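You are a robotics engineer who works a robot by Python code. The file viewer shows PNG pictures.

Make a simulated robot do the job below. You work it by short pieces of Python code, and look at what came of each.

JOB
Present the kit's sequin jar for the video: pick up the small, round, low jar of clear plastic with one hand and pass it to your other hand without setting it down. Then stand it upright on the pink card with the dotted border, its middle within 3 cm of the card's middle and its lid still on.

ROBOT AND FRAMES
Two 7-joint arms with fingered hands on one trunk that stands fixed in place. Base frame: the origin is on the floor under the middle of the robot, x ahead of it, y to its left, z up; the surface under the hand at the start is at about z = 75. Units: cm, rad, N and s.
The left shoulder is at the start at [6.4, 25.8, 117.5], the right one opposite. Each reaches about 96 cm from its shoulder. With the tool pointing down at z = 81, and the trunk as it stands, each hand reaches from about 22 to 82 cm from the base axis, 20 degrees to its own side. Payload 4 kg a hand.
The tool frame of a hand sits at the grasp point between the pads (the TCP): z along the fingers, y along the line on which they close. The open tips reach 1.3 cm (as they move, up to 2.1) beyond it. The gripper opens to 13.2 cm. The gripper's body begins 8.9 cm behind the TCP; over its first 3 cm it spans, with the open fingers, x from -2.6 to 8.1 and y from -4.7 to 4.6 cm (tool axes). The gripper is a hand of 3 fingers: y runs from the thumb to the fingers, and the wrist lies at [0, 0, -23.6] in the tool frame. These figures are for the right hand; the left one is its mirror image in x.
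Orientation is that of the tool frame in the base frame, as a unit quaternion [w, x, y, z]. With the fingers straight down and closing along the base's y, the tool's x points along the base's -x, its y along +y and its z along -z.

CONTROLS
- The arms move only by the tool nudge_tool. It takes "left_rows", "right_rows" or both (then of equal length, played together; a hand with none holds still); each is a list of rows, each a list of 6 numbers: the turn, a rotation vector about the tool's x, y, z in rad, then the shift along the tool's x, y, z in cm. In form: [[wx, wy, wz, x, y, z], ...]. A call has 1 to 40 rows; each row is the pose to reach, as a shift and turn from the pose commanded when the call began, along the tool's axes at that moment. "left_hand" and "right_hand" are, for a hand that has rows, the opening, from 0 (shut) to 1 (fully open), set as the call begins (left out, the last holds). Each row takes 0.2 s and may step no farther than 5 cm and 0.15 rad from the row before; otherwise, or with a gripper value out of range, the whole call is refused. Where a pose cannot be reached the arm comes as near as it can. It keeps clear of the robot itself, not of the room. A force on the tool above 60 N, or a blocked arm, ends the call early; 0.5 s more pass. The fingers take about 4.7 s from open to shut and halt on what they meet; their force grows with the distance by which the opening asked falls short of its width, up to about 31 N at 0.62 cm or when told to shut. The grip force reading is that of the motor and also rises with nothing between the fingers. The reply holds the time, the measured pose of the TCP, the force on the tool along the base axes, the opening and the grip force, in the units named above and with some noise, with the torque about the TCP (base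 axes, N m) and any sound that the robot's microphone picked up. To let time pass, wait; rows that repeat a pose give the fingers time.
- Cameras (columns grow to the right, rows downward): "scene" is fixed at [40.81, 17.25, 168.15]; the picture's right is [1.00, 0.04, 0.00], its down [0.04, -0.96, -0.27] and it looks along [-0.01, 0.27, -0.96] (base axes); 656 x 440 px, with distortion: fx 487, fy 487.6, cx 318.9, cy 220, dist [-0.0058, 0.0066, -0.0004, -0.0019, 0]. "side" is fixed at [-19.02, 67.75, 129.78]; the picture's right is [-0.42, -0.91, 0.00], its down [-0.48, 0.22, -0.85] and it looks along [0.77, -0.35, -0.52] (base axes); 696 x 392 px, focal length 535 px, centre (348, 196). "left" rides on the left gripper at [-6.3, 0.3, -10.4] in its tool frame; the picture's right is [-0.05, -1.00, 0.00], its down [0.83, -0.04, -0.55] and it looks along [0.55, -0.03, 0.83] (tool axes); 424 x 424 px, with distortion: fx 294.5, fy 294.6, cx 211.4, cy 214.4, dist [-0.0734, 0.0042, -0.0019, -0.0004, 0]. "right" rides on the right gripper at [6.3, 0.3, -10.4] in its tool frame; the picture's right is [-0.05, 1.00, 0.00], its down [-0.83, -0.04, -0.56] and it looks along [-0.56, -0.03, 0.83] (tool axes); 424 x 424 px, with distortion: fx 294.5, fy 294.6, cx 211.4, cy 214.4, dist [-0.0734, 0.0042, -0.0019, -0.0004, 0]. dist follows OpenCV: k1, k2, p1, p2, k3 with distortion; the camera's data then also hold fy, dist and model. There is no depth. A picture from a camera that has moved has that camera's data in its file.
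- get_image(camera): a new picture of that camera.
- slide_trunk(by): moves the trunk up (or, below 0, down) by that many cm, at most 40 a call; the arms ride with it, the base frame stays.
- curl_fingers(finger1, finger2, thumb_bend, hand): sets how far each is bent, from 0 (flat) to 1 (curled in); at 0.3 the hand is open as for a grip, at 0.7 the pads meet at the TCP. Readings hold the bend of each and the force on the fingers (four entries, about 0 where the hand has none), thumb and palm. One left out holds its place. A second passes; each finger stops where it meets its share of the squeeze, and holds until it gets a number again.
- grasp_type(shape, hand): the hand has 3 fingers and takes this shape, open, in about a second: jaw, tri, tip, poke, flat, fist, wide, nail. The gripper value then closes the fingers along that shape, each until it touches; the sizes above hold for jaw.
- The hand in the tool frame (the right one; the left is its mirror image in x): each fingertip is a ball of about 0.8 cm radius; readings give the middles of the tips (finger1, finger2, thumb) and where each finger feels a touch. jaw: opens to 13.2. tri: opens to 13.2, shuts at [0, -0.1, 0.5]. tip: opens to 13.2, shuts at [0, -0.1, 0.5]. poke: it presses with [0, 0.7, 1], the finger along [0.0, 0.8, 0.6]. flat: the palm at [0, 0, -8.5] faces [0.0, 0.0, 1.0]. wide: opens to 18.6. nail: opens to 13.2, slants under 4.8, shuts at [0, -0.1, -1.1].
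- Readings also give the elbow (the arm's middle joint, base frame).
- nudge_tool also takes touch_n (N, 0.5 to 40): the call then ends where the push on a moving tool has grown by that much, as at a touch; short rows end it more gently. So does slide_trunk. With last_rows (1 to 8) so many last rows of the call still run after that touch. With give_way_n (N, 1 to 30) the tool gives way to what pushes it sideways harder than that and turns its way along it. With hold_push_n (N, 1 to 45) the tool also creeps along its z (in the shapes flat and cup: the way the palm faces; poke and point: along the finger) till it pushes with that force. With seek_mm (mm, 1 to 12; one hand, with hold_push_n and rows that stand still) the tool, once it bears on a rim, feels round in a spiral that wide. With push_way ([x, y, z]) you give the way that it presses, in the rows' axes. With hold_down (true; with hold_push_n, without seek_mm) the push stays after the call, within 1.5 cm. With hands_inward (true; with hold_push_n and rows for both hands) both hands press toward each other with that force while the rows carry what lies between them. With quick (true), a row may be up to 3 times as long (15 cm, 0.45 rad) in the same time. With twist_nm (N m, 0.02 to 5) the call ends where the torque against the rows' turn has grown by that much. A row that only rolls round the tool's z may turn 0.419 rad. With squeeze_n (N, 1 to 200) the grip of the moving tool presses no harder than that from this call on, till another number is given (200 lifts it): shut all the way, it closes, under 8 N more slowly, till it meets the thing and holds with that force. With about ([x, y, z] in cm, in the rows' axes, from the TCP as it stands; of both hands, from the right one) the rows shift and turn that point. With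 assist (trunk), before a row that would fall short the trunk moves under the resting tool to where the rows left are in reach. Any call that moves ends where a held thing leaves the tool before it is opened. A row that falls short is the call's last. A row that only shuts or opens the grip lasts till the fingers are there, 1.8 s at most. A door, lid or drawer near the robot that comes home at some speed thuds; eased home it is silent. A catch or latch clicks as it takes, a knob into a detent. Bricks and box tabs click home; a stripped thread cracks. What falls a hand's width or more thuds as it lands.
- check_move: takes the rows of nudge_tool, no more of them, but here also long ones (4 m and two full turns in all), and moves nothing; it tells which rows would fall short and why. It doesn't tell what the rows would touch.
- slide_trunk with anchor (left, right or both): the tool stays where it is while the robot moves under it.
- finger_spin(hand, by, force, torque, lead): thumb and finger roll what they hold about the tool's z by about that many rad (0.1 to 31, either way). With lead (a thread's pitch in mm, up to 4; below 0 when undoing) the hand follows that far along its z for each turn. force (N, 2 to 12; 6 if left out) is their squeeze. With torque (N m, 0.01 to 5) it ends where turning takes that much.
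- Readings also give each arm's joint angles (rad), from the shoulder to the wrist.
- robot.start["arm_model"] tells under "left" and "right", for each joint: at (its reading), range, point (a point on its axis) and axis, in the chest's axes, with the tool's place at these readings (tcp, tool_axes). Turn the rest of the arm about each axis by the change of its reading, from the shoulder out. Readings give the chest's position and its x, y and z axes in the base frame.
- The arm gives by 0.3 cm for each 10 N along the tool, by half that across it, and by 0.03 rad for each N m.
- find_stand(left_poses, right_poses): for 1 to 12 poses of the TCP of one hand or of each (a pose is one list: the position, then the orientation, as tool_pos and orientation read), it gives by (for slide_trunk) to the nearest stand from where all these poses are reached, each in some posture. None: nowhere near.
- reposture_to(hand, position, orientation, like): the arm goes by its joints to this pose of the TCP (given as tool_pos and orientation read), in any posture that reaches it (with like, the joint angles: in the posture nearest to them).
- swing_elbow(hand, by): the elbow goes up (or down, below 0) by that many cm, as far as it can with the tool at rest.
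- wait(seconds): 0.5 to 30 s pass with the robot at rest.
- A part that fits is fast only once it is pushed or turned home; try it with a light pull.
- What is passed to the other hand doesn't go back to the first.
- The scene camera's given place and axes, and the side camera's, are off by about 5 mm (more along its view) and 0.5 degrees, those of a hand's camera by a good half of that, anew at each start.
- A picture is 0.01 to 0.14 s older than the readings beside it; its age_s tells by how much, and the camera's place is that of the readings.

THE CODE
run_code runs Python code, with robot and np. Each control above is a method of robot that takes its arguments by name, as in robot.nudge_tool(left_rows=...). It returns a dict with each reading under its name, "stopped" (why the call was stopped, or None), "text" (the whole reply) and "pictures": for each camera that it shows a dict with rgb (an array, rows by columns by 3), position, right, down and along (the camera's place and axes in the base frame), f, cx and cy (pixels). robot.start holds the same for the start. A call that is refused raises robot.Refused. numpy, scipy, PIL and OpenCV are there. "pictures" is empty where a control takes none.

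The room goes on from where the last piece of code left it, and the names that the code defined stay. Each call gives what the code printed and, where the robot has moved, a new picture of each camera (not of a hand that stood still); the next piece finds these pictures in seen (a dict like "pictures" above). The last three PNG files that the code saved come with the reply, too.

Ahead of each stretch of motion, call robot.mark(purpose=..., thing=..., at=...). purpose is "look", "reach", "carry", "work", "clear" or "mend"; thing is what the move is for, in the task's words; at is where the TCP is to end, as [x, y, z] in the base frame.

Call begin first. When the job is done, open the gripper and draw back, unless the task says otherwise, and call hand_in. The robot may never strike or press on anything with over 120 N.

Request:
begin()

```text
The code runs in /workdir/runs/start0.
time_s: 0.0
left_tool_pos: [42.4, 54.65, 104.71]
left_orientation: [-0.001, -0.001, 1.0, 0.0]
left_contact_force: [-0.2, -0.2, 0.0]
left_ft_torque: [0.05, 0.02, 0.02]
left_opening: 13.19
left_finger_force: 0.0
left_shape: jaw
left_bend: [0.3, 0.3, 0.3]
left_finger forces: [0.0, 0.0, 0.1, 0.0, 0.1, 0.1]
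left_fingertips: [[-1.19, 7.36, 0.54], [1.25, 7.4, 0.48], [-0.02, -7.55, 0.48]]
left_joint angles: [0.351, 2.225, -0.452, 1.749, -0.953, 1.288, -1.696]
left_elbow: [5.5, 53.56, 137.28]
right_tool_pos: [54.36, 10.48, 95.27]
right_orientation: [0.0, 0.002, 1.0, -0.001]
right_contact_force: [-0.4, 0.0, -0.4]
right_ft_torque: [0.0, -0.02, 0.01]
right_opening: 13.18
right_finger_force: 0.1
right_shape: jaw
right_bend: [0.3, 0.3, 0.3]
right_finger forces: [0.1, 0.0, 0.1, 0.0, 0.0, 0.1]
right_fingertips: [[1.23, 7.36, 0.53], [-1.22, 7.49, 0.48], [-0.02, -7.46, 0.42]]
right_joint angles: [1.705, 0.091, -1.499, 1.562, 1.539, -1.637, -0.103]
right_elbow: [40.35, -25.87, 116.5]
trunk travel left (down, up): [-21.0, 25.2]
chest position: [2.85, 0.21, 118.03]
chest axes: [[0.9861, 0.0, -0.1659], [-0.0004, 1.0, -0.0024], [0.1659, 0.0024, 0.9861]]
at 0 s; pictures: scene, right, left, side
```

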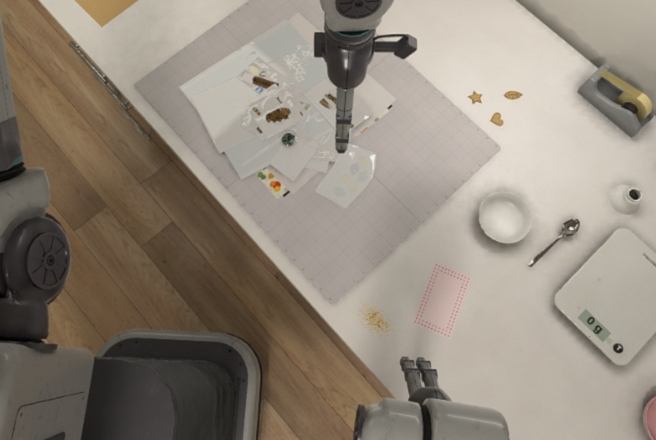

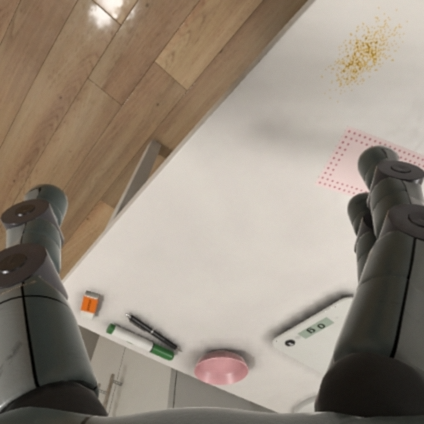

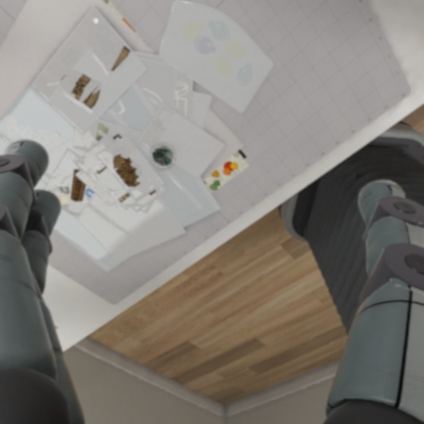

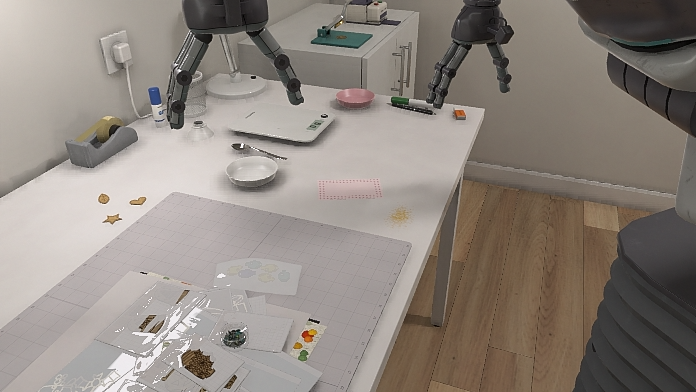

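```python
import numpy as np, cv2
from PIL import Image
S=robot.start
print(S.keys())
P=S['pictures']
for k,v in P.items():
    print(k,{a:(b if a!='rgb' else b.shape) for a,b in v.items()})
print(S['arm_model'])
def crop(pic,u,v,r,sc,name):
    im=Image.fromarray(np.asarray(pic['rgb']).astype(np.uint8))
    c=im.crop((u-r,v-r,u+r,v+r)).resize((2*r*sc,2*r*sc),Image.BICUBIC)
    c.save(name)
crop(P['scene'],288,140,40,10,'a.png')
crop(P['side'],235,338,40,10,'b.png')
crop(P['left'],162,156,40,10,'c.png')
```

```text
dict_keys(['stopped', 'text', 'time_s', 'left_tool_pos', 'left_orientation', 'left_contact_force', 'left_ft_torque', 'left_opening', 'left_finger_force', 'left_shape', 'left_bend', 'left_finger forces', 'left_fingertips', 'left_joint angles', 'left_elbow', 'right_tool_pos', 'right_orientation', 'right_contact_force', 'right_ft_torque', 'right_opening', 'right_finger_force', 'right_shape', 'right_bend', 'right_finger forces', 'right_fingertips', 'right_joint angles', 'right_elbow', 'trunk travel left (down, up)', 'chest position', 'chest axes', 'pictures', 'arm_model'])
scene {'position': array([ 40.81,  17.25, 168.15]), 'right': array([0.9992, 0.0406, 0.    ]), 'down': array([ 0.039 , -0.9607, -0.2747]), 'along': array([-0.0111,  0.2745, -0.9615]), 'f': 487.0, 'cx': 318.9, 'cy': 220.0, 'fy': 487.6, 'dist': array([-0.0058,  0.0066, -0.0004, -0.0019,  0.    ]), 'model': 'radial', 'age_s': 0.103, 'rgb': (440, 656, 3)}
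right {'position': array([ 48.06,  10.56, 105.62]), 'right': array([ 5.030e-02,  9.988e-01, -7.000e-04]), 'down': array([ 0.8307, -0.0415,  0.5551]), 'along': array([ 0.5544, -0.0284, -0.8317]), 'f': 294.5, 'cx': 211.4, 'cy': 214.4, 'fy': 294.6, 'dist': array([-0.0734,  0.0042, -0.0019, -0.0004,  0.    ]), 'model': 'radial', 'age_s': 0.124, 'rgb': (424, 424, 3)}
left {'position': array([ 48.81,  54.82, 115.23]), 'right': array([ 0.0532, -0.9986,  0.0013]), 'down': array([-0.8302, -0.0435,  0.5557]), 'along': array([-0.5548, -0.0306, -0.8314]), 'f': 294.5, 'cx': 211.4, 'cy': 214.4, 'fy': 294.6, 'dist': array([-0.0734,  0.0042, -0.0019, -0.0004,  0.    ]), 'model': 'radial', 'age_s': 0.113, 'rgb': (424, 424, 3)}
side {'position': array([-19.02,  67.75, 129.78]), 'right': array([-0.4155, -0.9096,  0.    ]), 'down': array([-0.4769,  0.2179, -0.8515]), 'along': array([ 0.7745, -0.3538, -0.5243]), 'f': 535.3, 'cx': 348.0, 'cy': 196.0, 'age_s': 0.109, 'rgb': (392, 696, 3)}
{'left': {'at': [0.35168, 2.2246, -0.45239, 1.74952, -0.9533, 1.28893, -1.69559], 'range': [[-1.15192, 2.96706], [-0.40143, 2.56563], [-2.56563, 2.56563], [0.03491, 2.51327], [-2.86234, 2.86234], [-2.00713, 2.00713], [-3.00197, 3.00197]], 'point': [[3.54, 18.19, 0.08], [3.54, 25.54, 0.1], [1.38, 33.61, 5.93], [-0.62, 53.29, 19.49], [11.01, 57.34, 19.91], [36.79, 53.95, 17.16], [37.72, 53.97, 11.74]], 'axis': [[0.0004, -1.0, -0.0023], [0.9375, -0.0004, 0.3479], [0.2119, -0.7924, -0.572], [-0.1616, 0.5489, -0.8202], [-0.9862, -0.1212, 0.1132], [-0.1239, 0.9921, -0.0177], [-0.1686, -0.0035, 0.9857]], 'slides': [False, False, False, False, False, False, False], 'tcp': [40.78, 54.03, -6.14], 'tool_axes': [[-0.9857, -0.0006, -0.1686], [-0.0012, 1.0, 0.0034], [0.1686, 0.0035, -0.9857]]}, 'right': {'at': [1.70606, 0.09146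, -1.50011, 1.56172, 1.5399, -1.63747, -0.10263], 'range': [[-1.15192, 2.96706], [-0.40143, 2.56563], [-2.56563, 2.56563], [0.03491, 2.51327], [-2.86234, 2.86234], [-2.00713, 2.00713], [-3.00197, 3.00197]], 'point': [[3.56, -18.74, -0.01], [3.56, -26.1, -0.02], [13.61, -27.03, 1.38], [37.31, -26.07, 4.92], [41.48, -14.56, 6.38], [50.12, 9.9, 9.65], [51.05, 9.92, 4.23]], 'axis': [[0.0004, -1.0, -0.0023], [0.1385, 0.0024, -0.9904], [0.9863, -0.0913, 0.1377], [-0.1445, -0.0728, 0.9868], [0.0891, 0.9923, 0.0862], [0.9805, -0.1026, 0.1674], [0.1686, 0.0033, -0.9857]], 'slides': [False, False, False, False, False, False, False], 'tcp': [54.1, 9.98, -13.64], 'tool_axes': [[-0.9857, 0.0001, -0.1686], [-0.0005, 1.0, 0.0033], [0.1686, 0.0033, -0.9857]]}}
at 0 s; pictures: a.png, b.png, c.png
```

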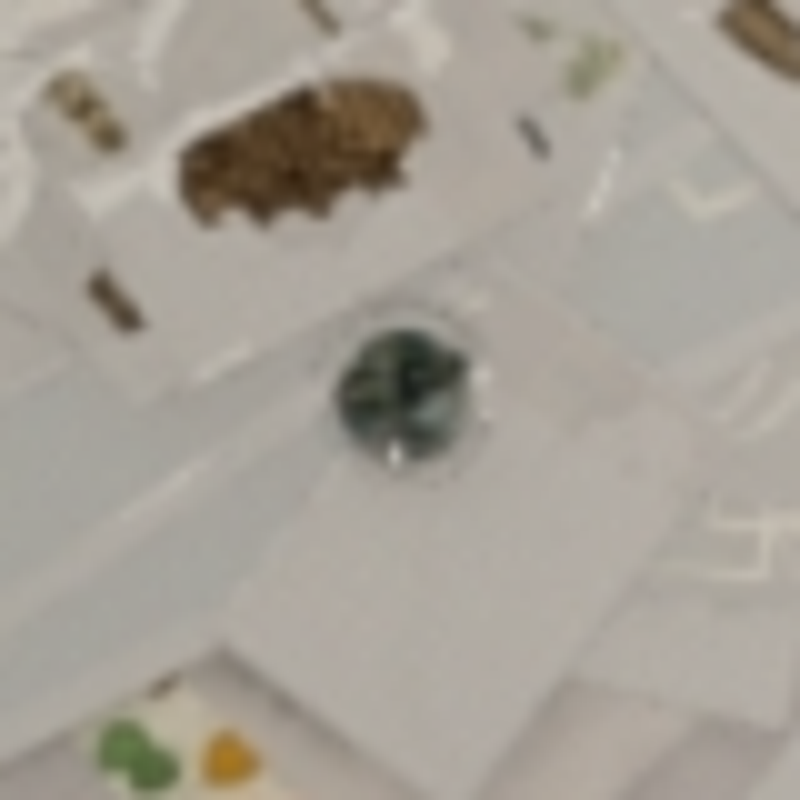

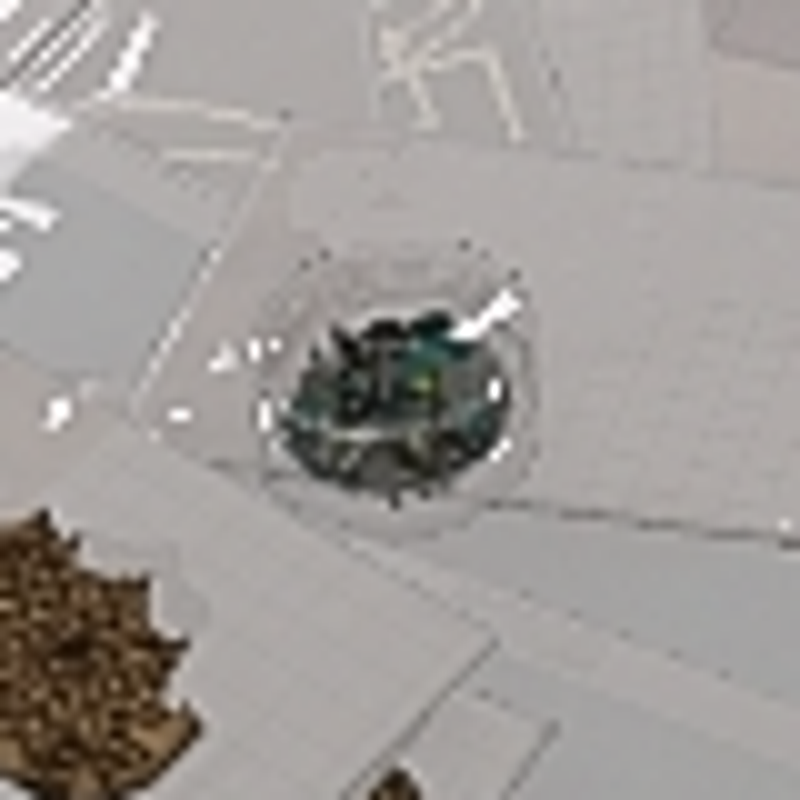

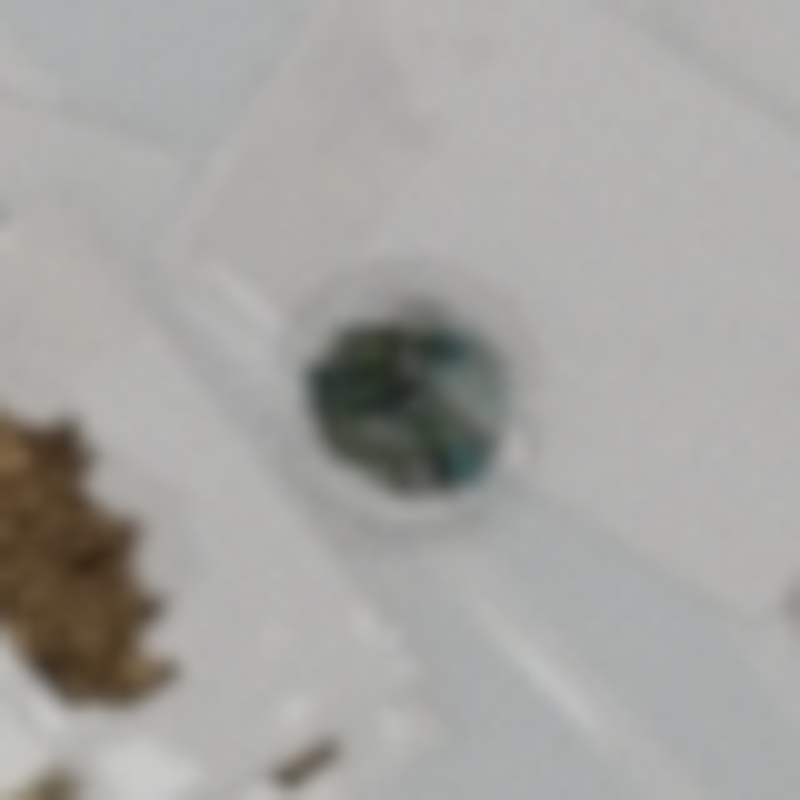

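```python
from scipy.spatial.transform import Rotation as Rot
def K(p): return np.array([[p['f'],0,p['cx']],[0,p.get('fy',p['f']),p['cy']],[0,0,1.]])
def D(p): return np.array(p.get('dist',np.zeros(5)),float)
def Rc(p): return np.array([p['right'],p['down'],p['along']],float).T
def ray(p,u,v):
    n=cv2.undistortPoints(np.array([[[u,v]]],float),K(p),D(p))[0,0]
    d=Rc(p)@np.array([n[0],n[1],1]); return np.array(p['position'],float),d/np.linalg.norm(d)
def onz(p,u,v,z):
    o,d=ray(p,u,v); return o+d*(z-o[2])/d[2]
def proj(p,X):
    X=np.atleast_2d(np.array(X,float)); Xc=(X-np.array(p['position']))@Rc(p)
    return cv2.projectPoints(Xc,np.zeros(3),np.zeros(3),K(p),D(p))[0][:,0]
def tri(*obs):
    A=np.zeros((3,3));b=np.zeros(3);rs=[]
    for p,u,v in obs:
        o,d=ray(p,u,v);M=np.eye(3)-np.outer(d,d);A+=M;b+=M@o;rs.append((o,M))
    X=np.linalg.solve(A,b); return X,[round(float(np.linalg.norm(M@(X-o))),2) for o,M in rs]
np.set_printoptions(precision=2,suppress=True)
sc,sd,lf,rt=P['scene'],P['side'],P['left'],P['right']
print('jar',tri((sc,287.8,139.1),(sd,234.2,338.5),(lf,162.4,156.0)))
print('jar',tri((sc,287.8,139.1),(sd,234.2,338.5)),tri((sd,234.2,338.5),(lf,162.4,156.0)))
print('card',tri((sc,442,300),(sd,351,188.5)))
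def avg(cam,n=8):
    ims=[robot.get_image(camera=cam)['pictures'][cam] for i in range(n)]
    p=dict(ims[-1]); p['rgb']=np.mean([np.asarray(i['rgb'],float) for i in ims],0); return p
sc=avg('scene');sd=avg('side');lf=avg('left');rt=avg('right')
def big(p,s,name):
    im=Image.fromarray(np.asarray(p['rgb']).astype(np.uint8)); im.resize((int(im.width*s),int(im.height*s)),Image.BICUBIC).save(name)
big(sc,2.5,'a.png');big(sd,2.5,'b.png');big(lf,3,'c.png')
```

```text
jar (array([32.69, 60.51, 76.9 ]), [0.26, 0.09, 0.22])
jar (array([32.77, 60.41, 76.81]), [0.15, 0.15]) (array([32.65, 60.62, 77.06]), [0.07, 0.07])
card (array([63.84, 29.09, 75.19]), [0.14, 0.14])
at 0 s; pictures: a.png, b.png, c.png
```

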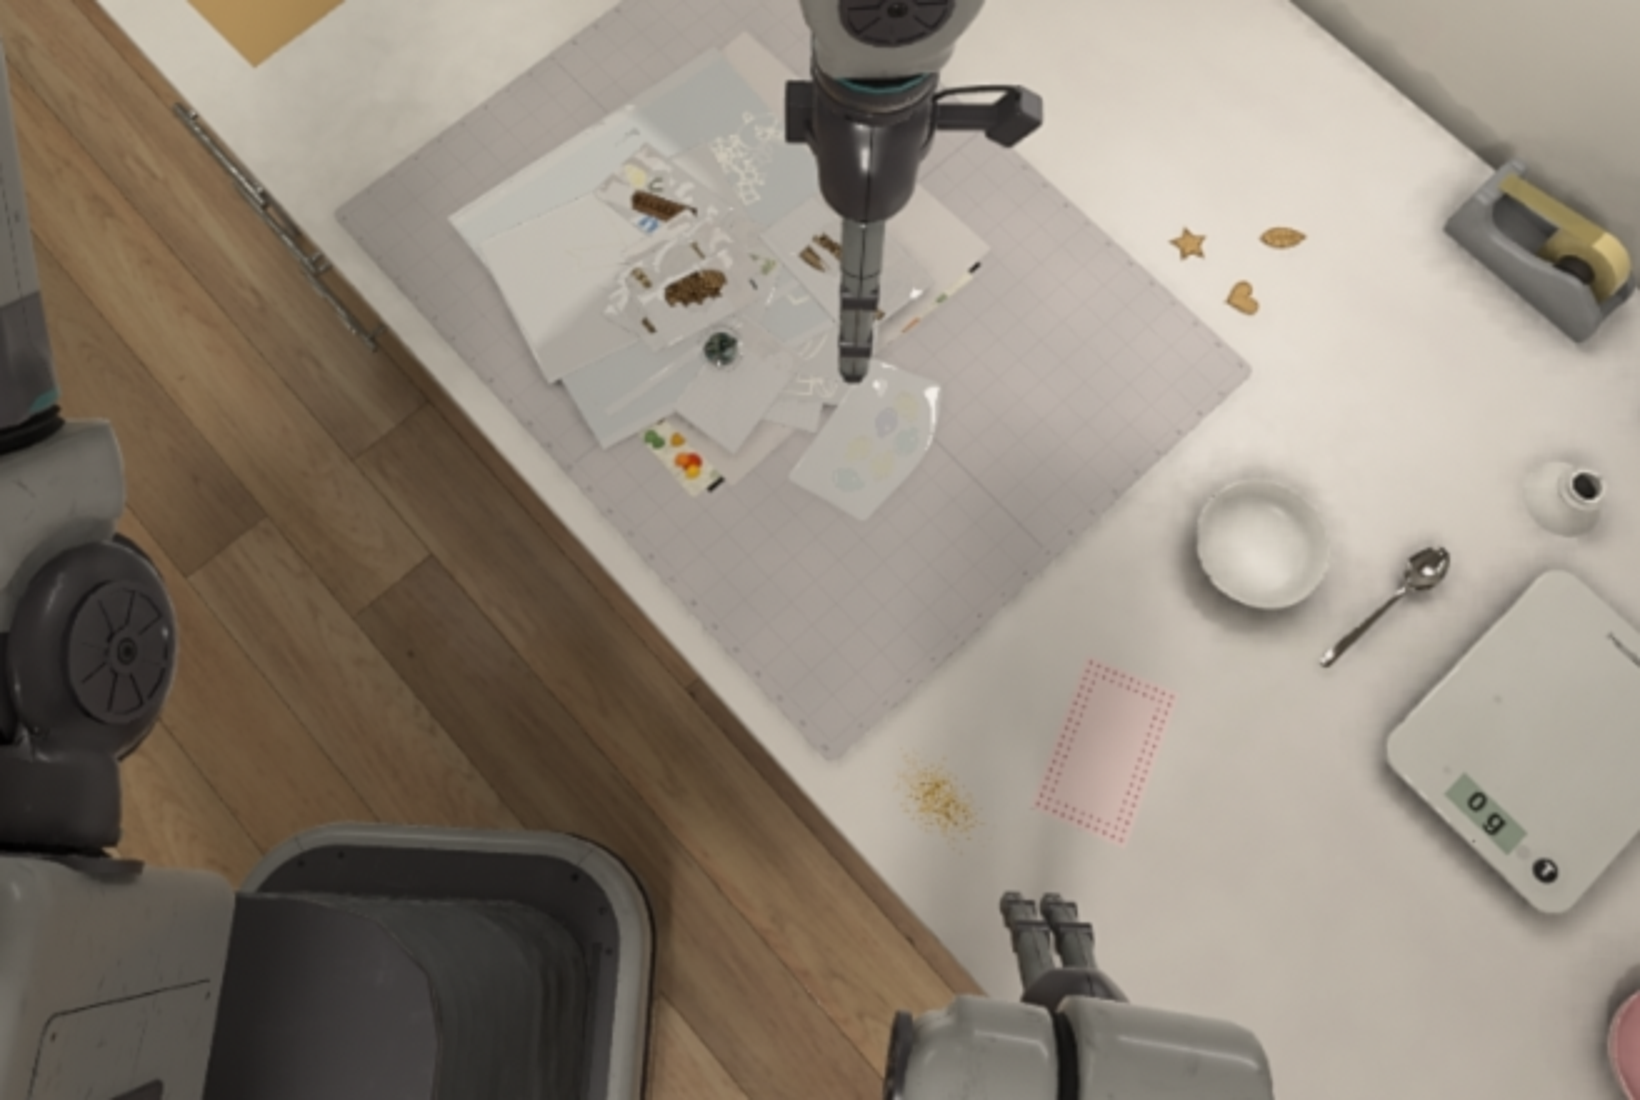

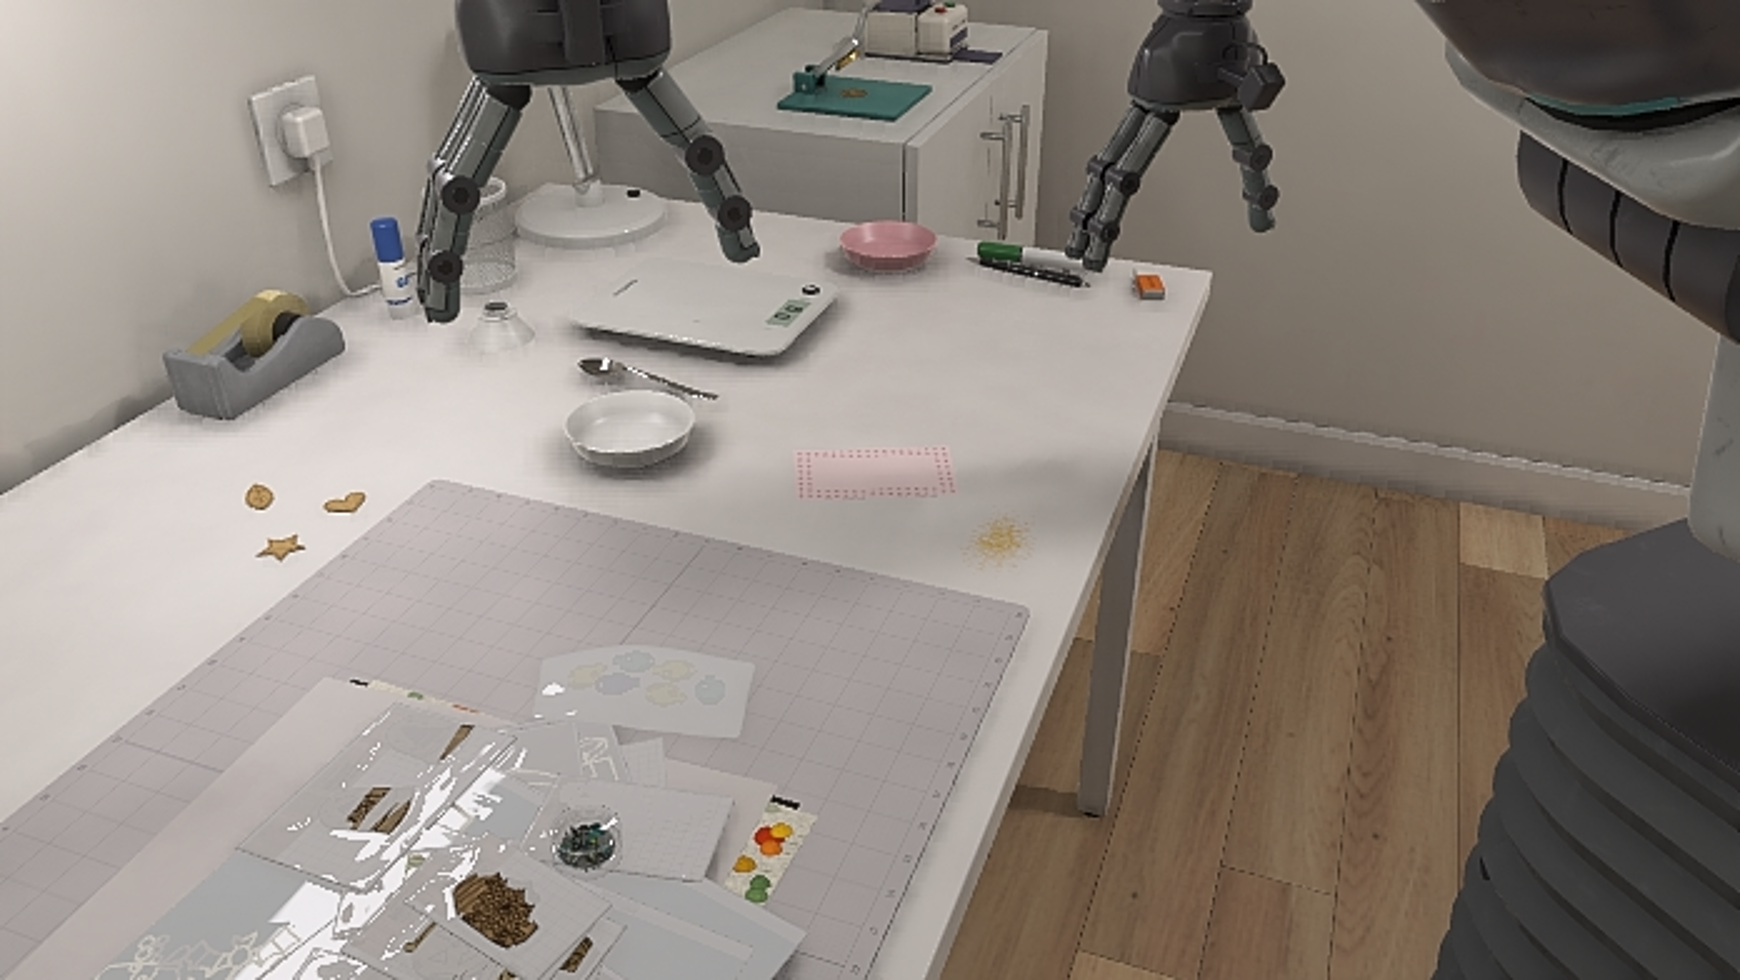

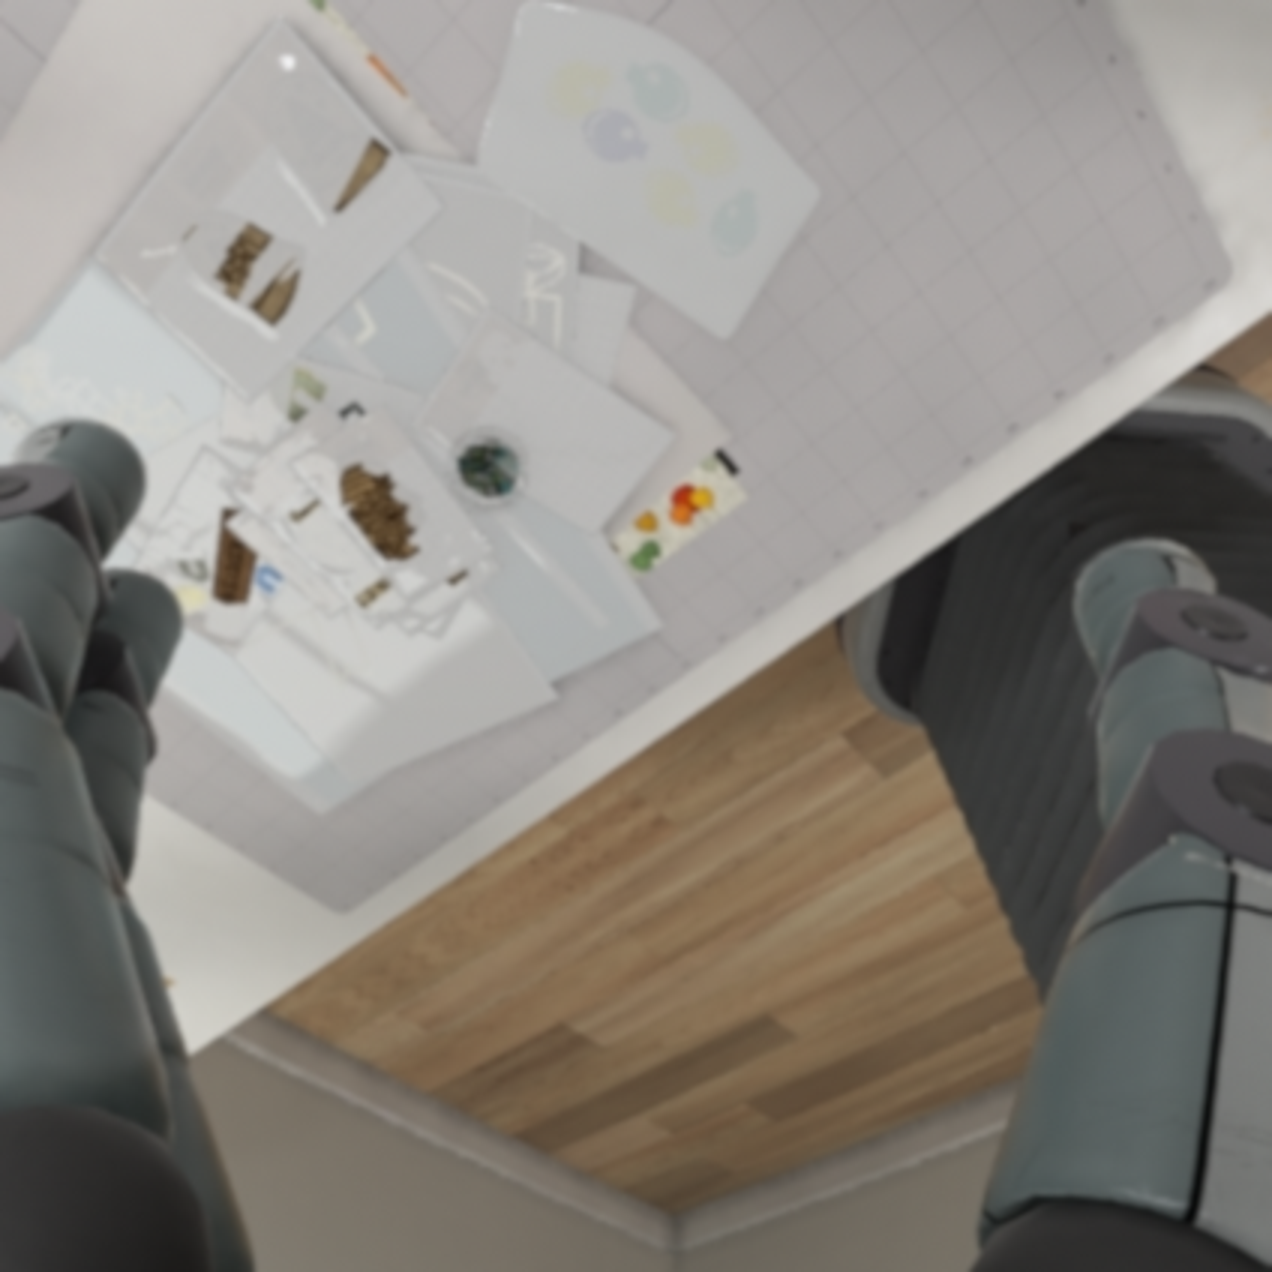

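```python
sc=avg('scene',24);sd=avg('side',24);lf=avg('left',24)
def crop(pic,u,v,r,s,name,lo=None,hi=None,pts=None,curves=None):
    a=np.asarray(pic['rgb'],np.float32)
    M=np.array([[1/s,0,u-r],[0,1/s,v-r]],np.float32)
    c=cv2.warpAffine(a,M,(int(2*r*s),int(2*r*s)),flags=cv2.INTER_CUBIC|cv2.WARP_INVERSE_MAP)
    if lo is not None: c=(c-lo)/(hi-lo)*255
    c=np.ascontiguousarray(np.clip(c,0,255).astype(np.uint8))
    if pts is not None:
        for q in pts: cv2.circle(c,(int((q[0]-u+r)*s),int((q[1]-v+r)*s)),2,(255,0,0),-1)
    if name: Image.fromarray(c).save(name)
    return c
crop(sd,235,337,25,20,'a.png',110,210)
crop(lf,162,156,25,20,'b.png',140,200)
crop(sc,288,139,25,20,'c.png',130,200)
```

```text
at 0 s; pictures: a.png, b.png, c.png
```

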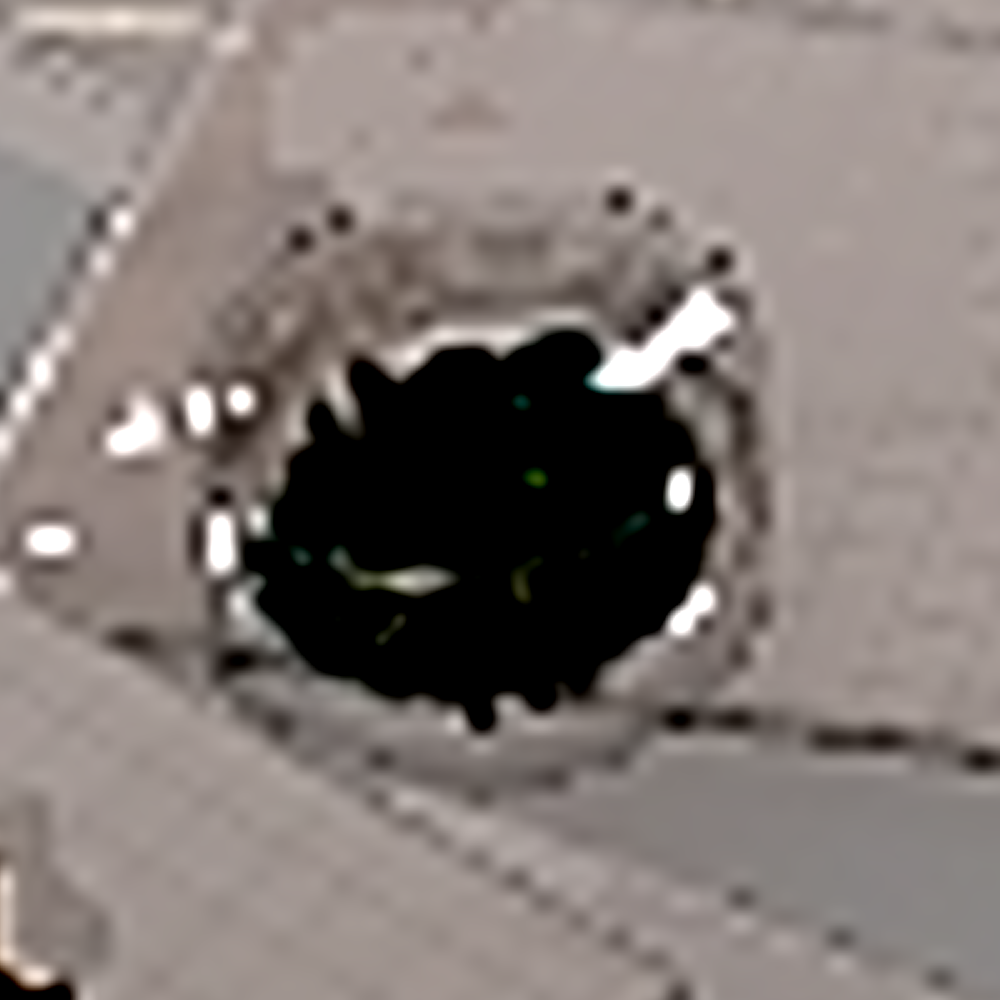

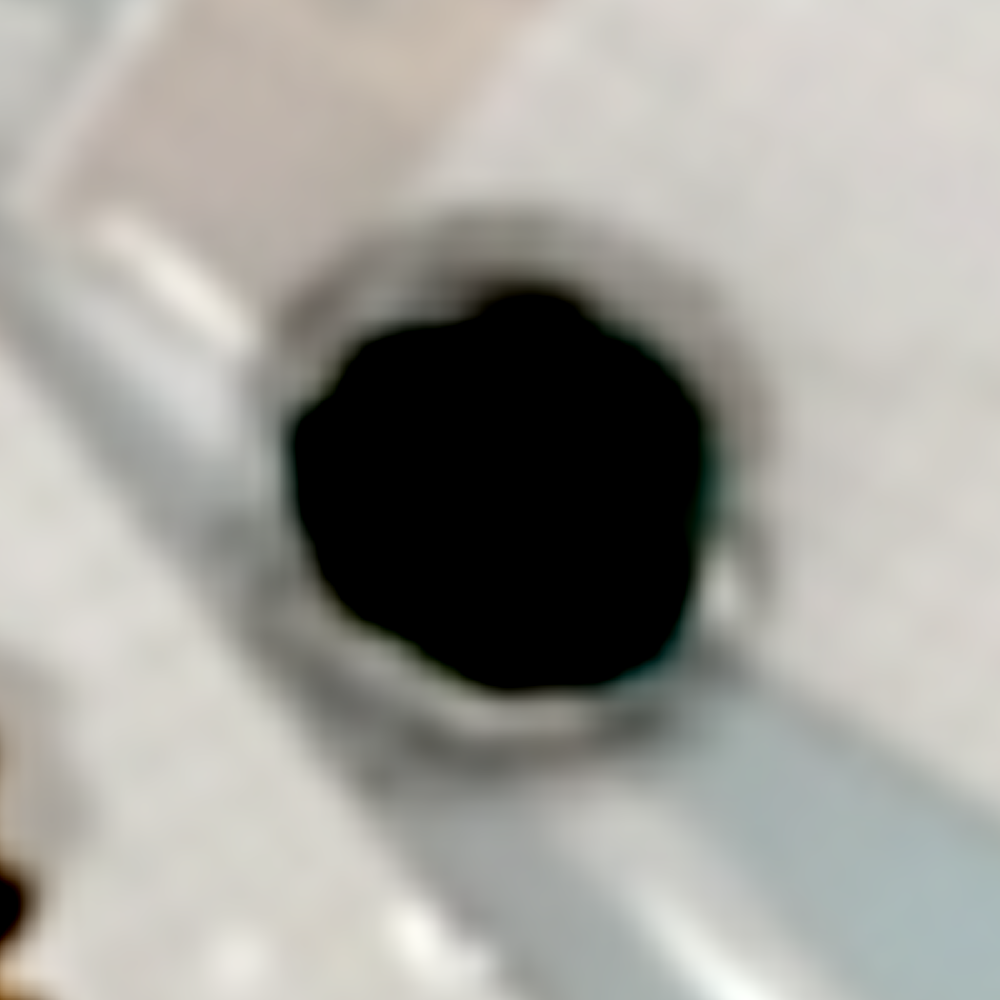

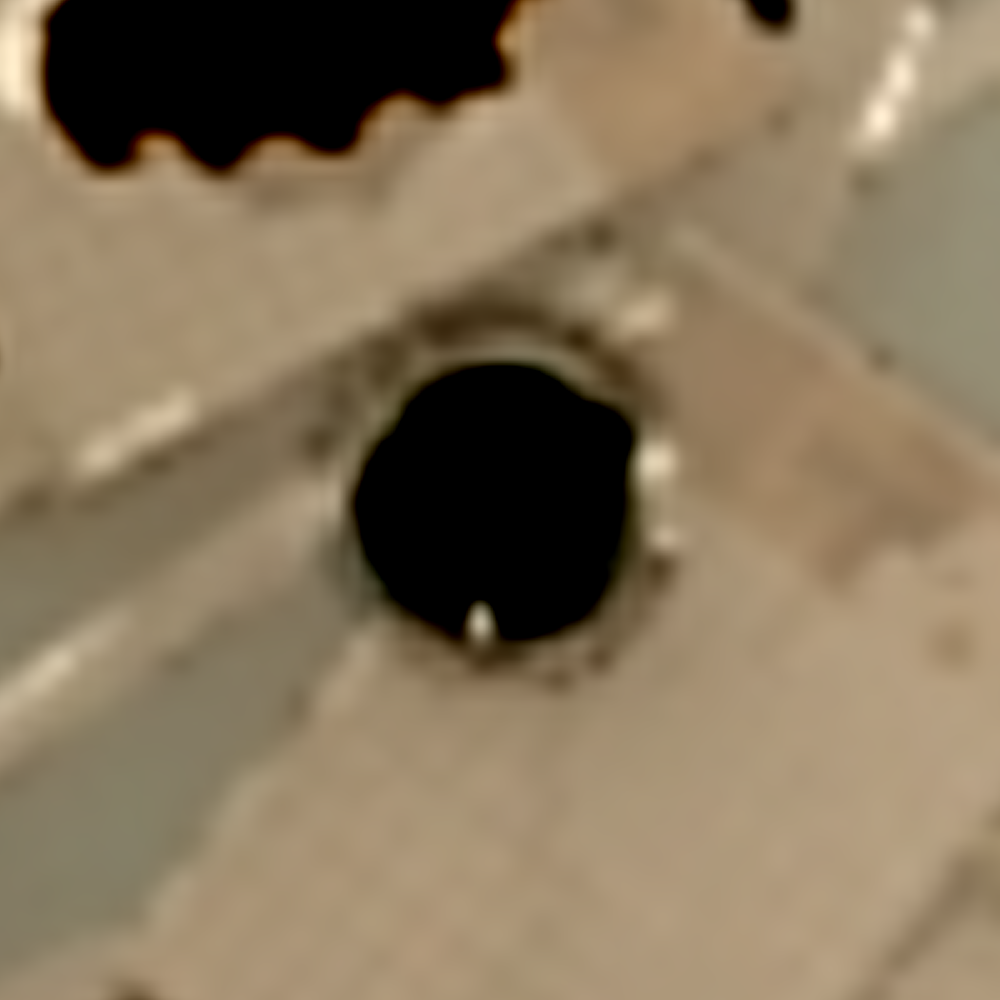

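```python
def pose(r,h):
    q=r[h+'_orientation']; return np.array(r[h+'_tool_pos'],float),Rot.from_quat([q[1],q[2],q[3],q[0]]).as_matrix()
pL,RL=pose(S,'left');pR,RR=pose(S,'right')
tl=pL+np.array(S['left_fingertips'])@RL.T; tr=pR+np.array(S['right_fingertips'])@RR.T
crop(sd,235,70,80,7,'a.png',0,170,pts=proj(sd,tl))
crop(sd,470,55,60,9,'b.png',0,170,pts=proj(sd,tr))
crop(sc,355,80,85,6,'c.png',0,170,pts=proj(sc,tl))
```

```text
at 0 s; pictures: a.png, b.png, c.png
```

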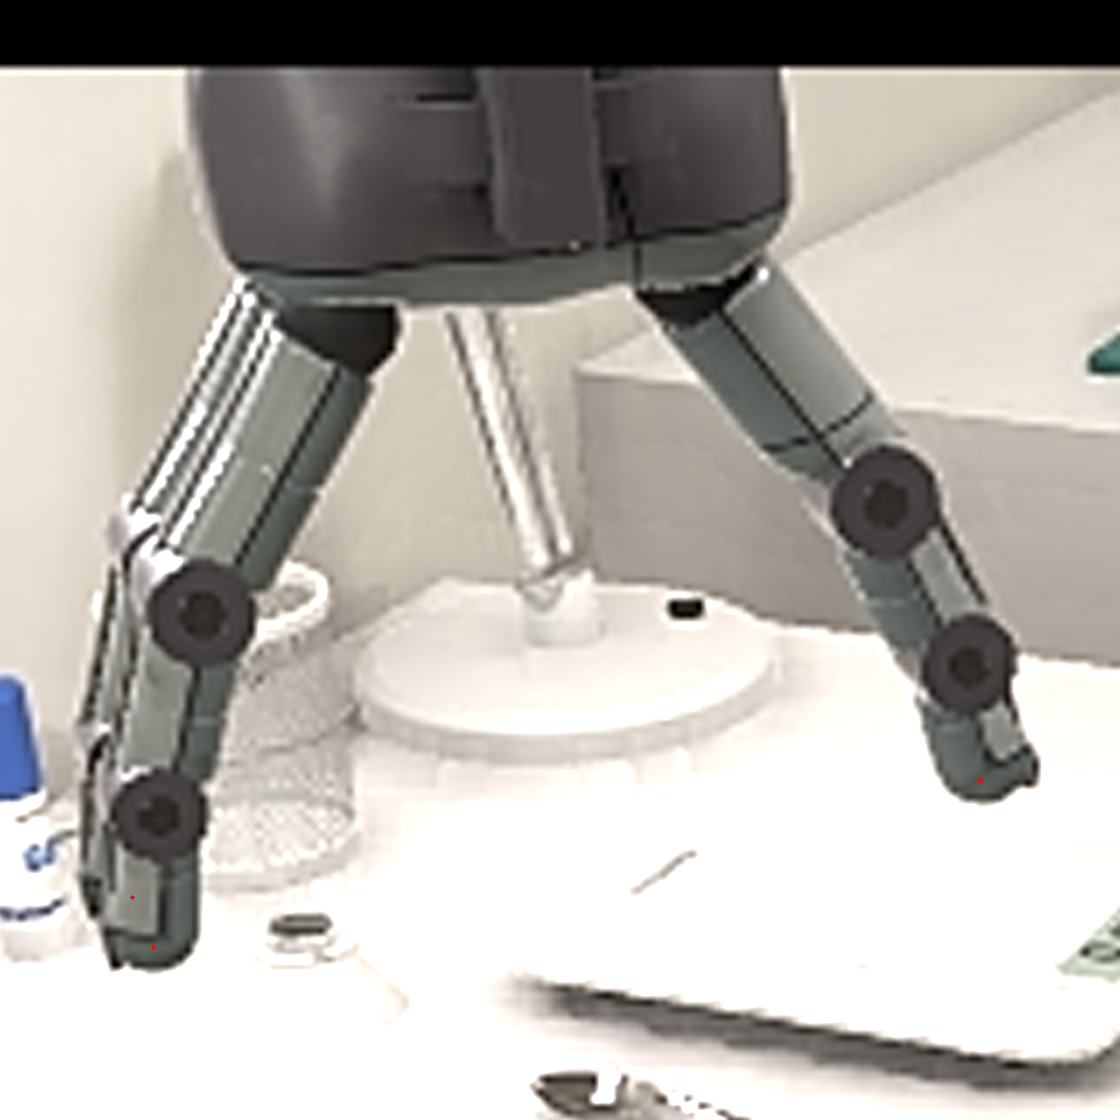

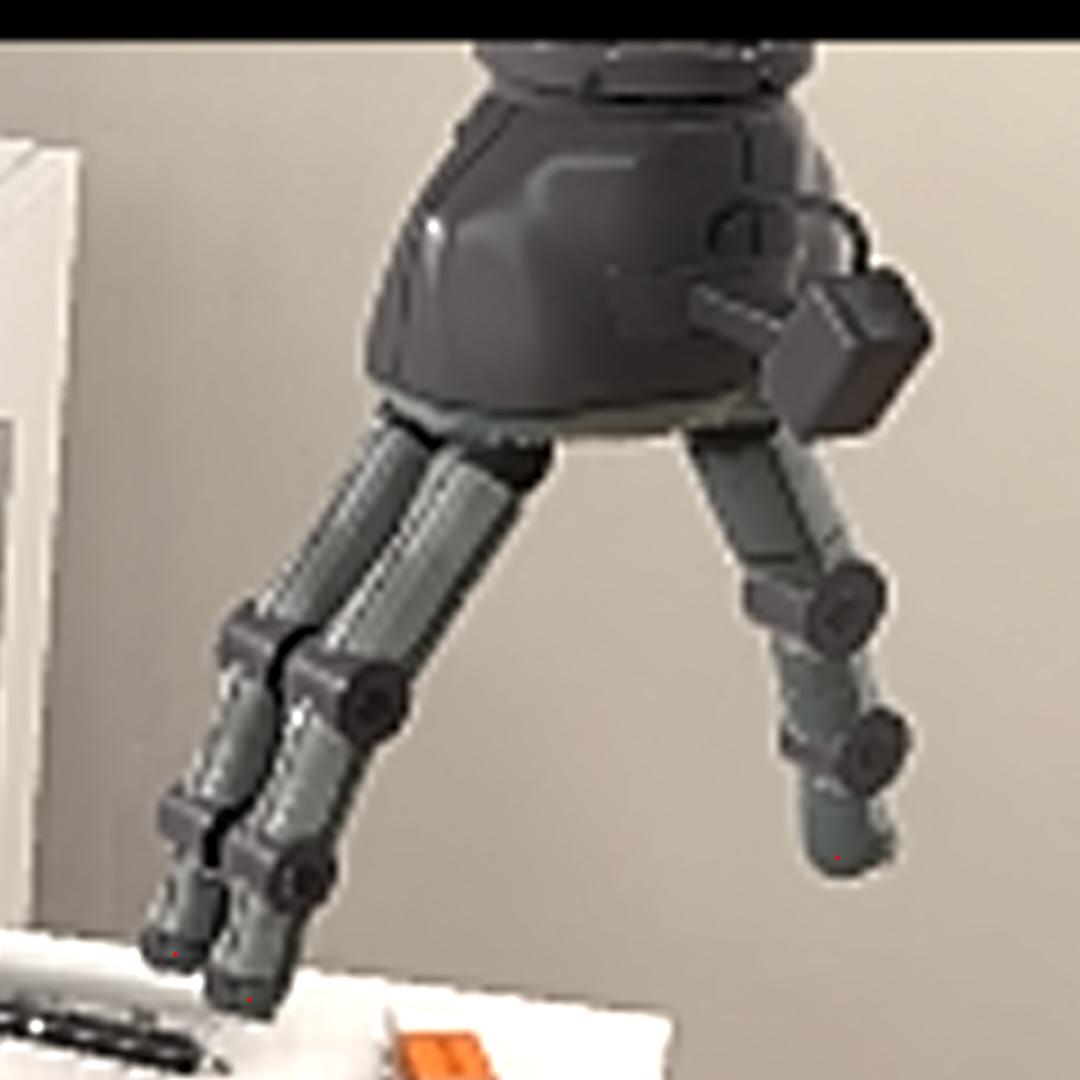

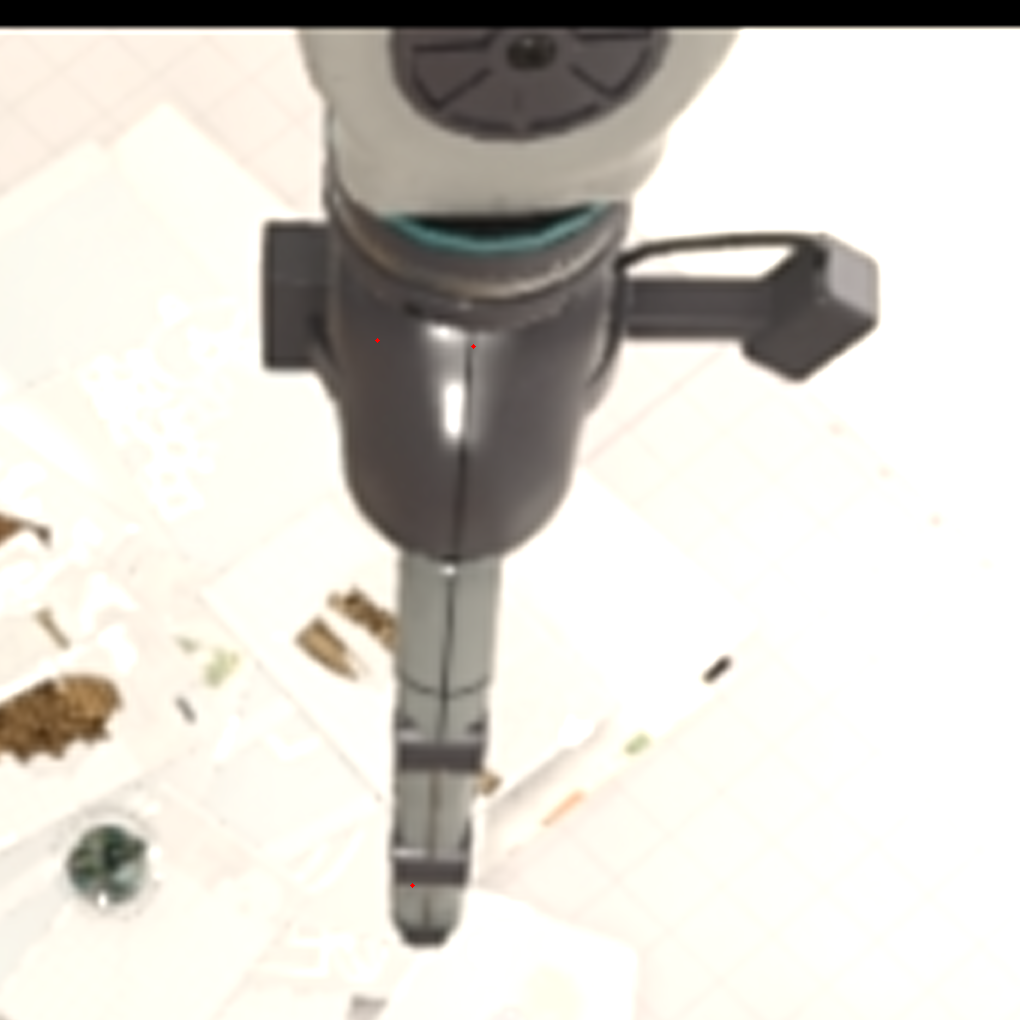

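```python
def totool(p,u,v,xt,pp,RRt):
    o,d=ray(p,u,v); o=RRt.T@(o-pp); d=RRt.T@d; return o+d*(xt-o[0])/d[0]
for n,(a,b),xt in [('fPIP',(200,613),2.15),('fDIP',(158,816),2.1),('ftip',(152,918),1.2),('fbase',(335,315),1.2),('tPIP',(884,501),0.95),('tDIP',(966,663),.9),('ttip',(980,752),0),('tbase',(700,270),0)]:
    print(n,totool(sd,155+a/7,-10+b/7+4.1,xt,pL,RL))
crop(sd,245,320,85,7,'a.png',70,210)
crop(lf,170,130,110,5,'b.png',110,210)
crop(sc,300,150,70,8,'c.png',100,210)
```

```text
fPIP [ 2.15  5.97 -4.85]
fDIP [ 2.1   7.13 -1.62]
ftip [1.2  7.42 0.48]
fbase [ 1.2   3.07 -8.95]
tPIP [ 0.95 -5.74 -4.72]
tDIP [ 0.9  -7.06 -1.6 ]
ttip [ 0.   -7.53  0.47]
tbase [ 0.   -3.14 -8.69]
at 0 s; pictures: a.png, b.png, c.png
```

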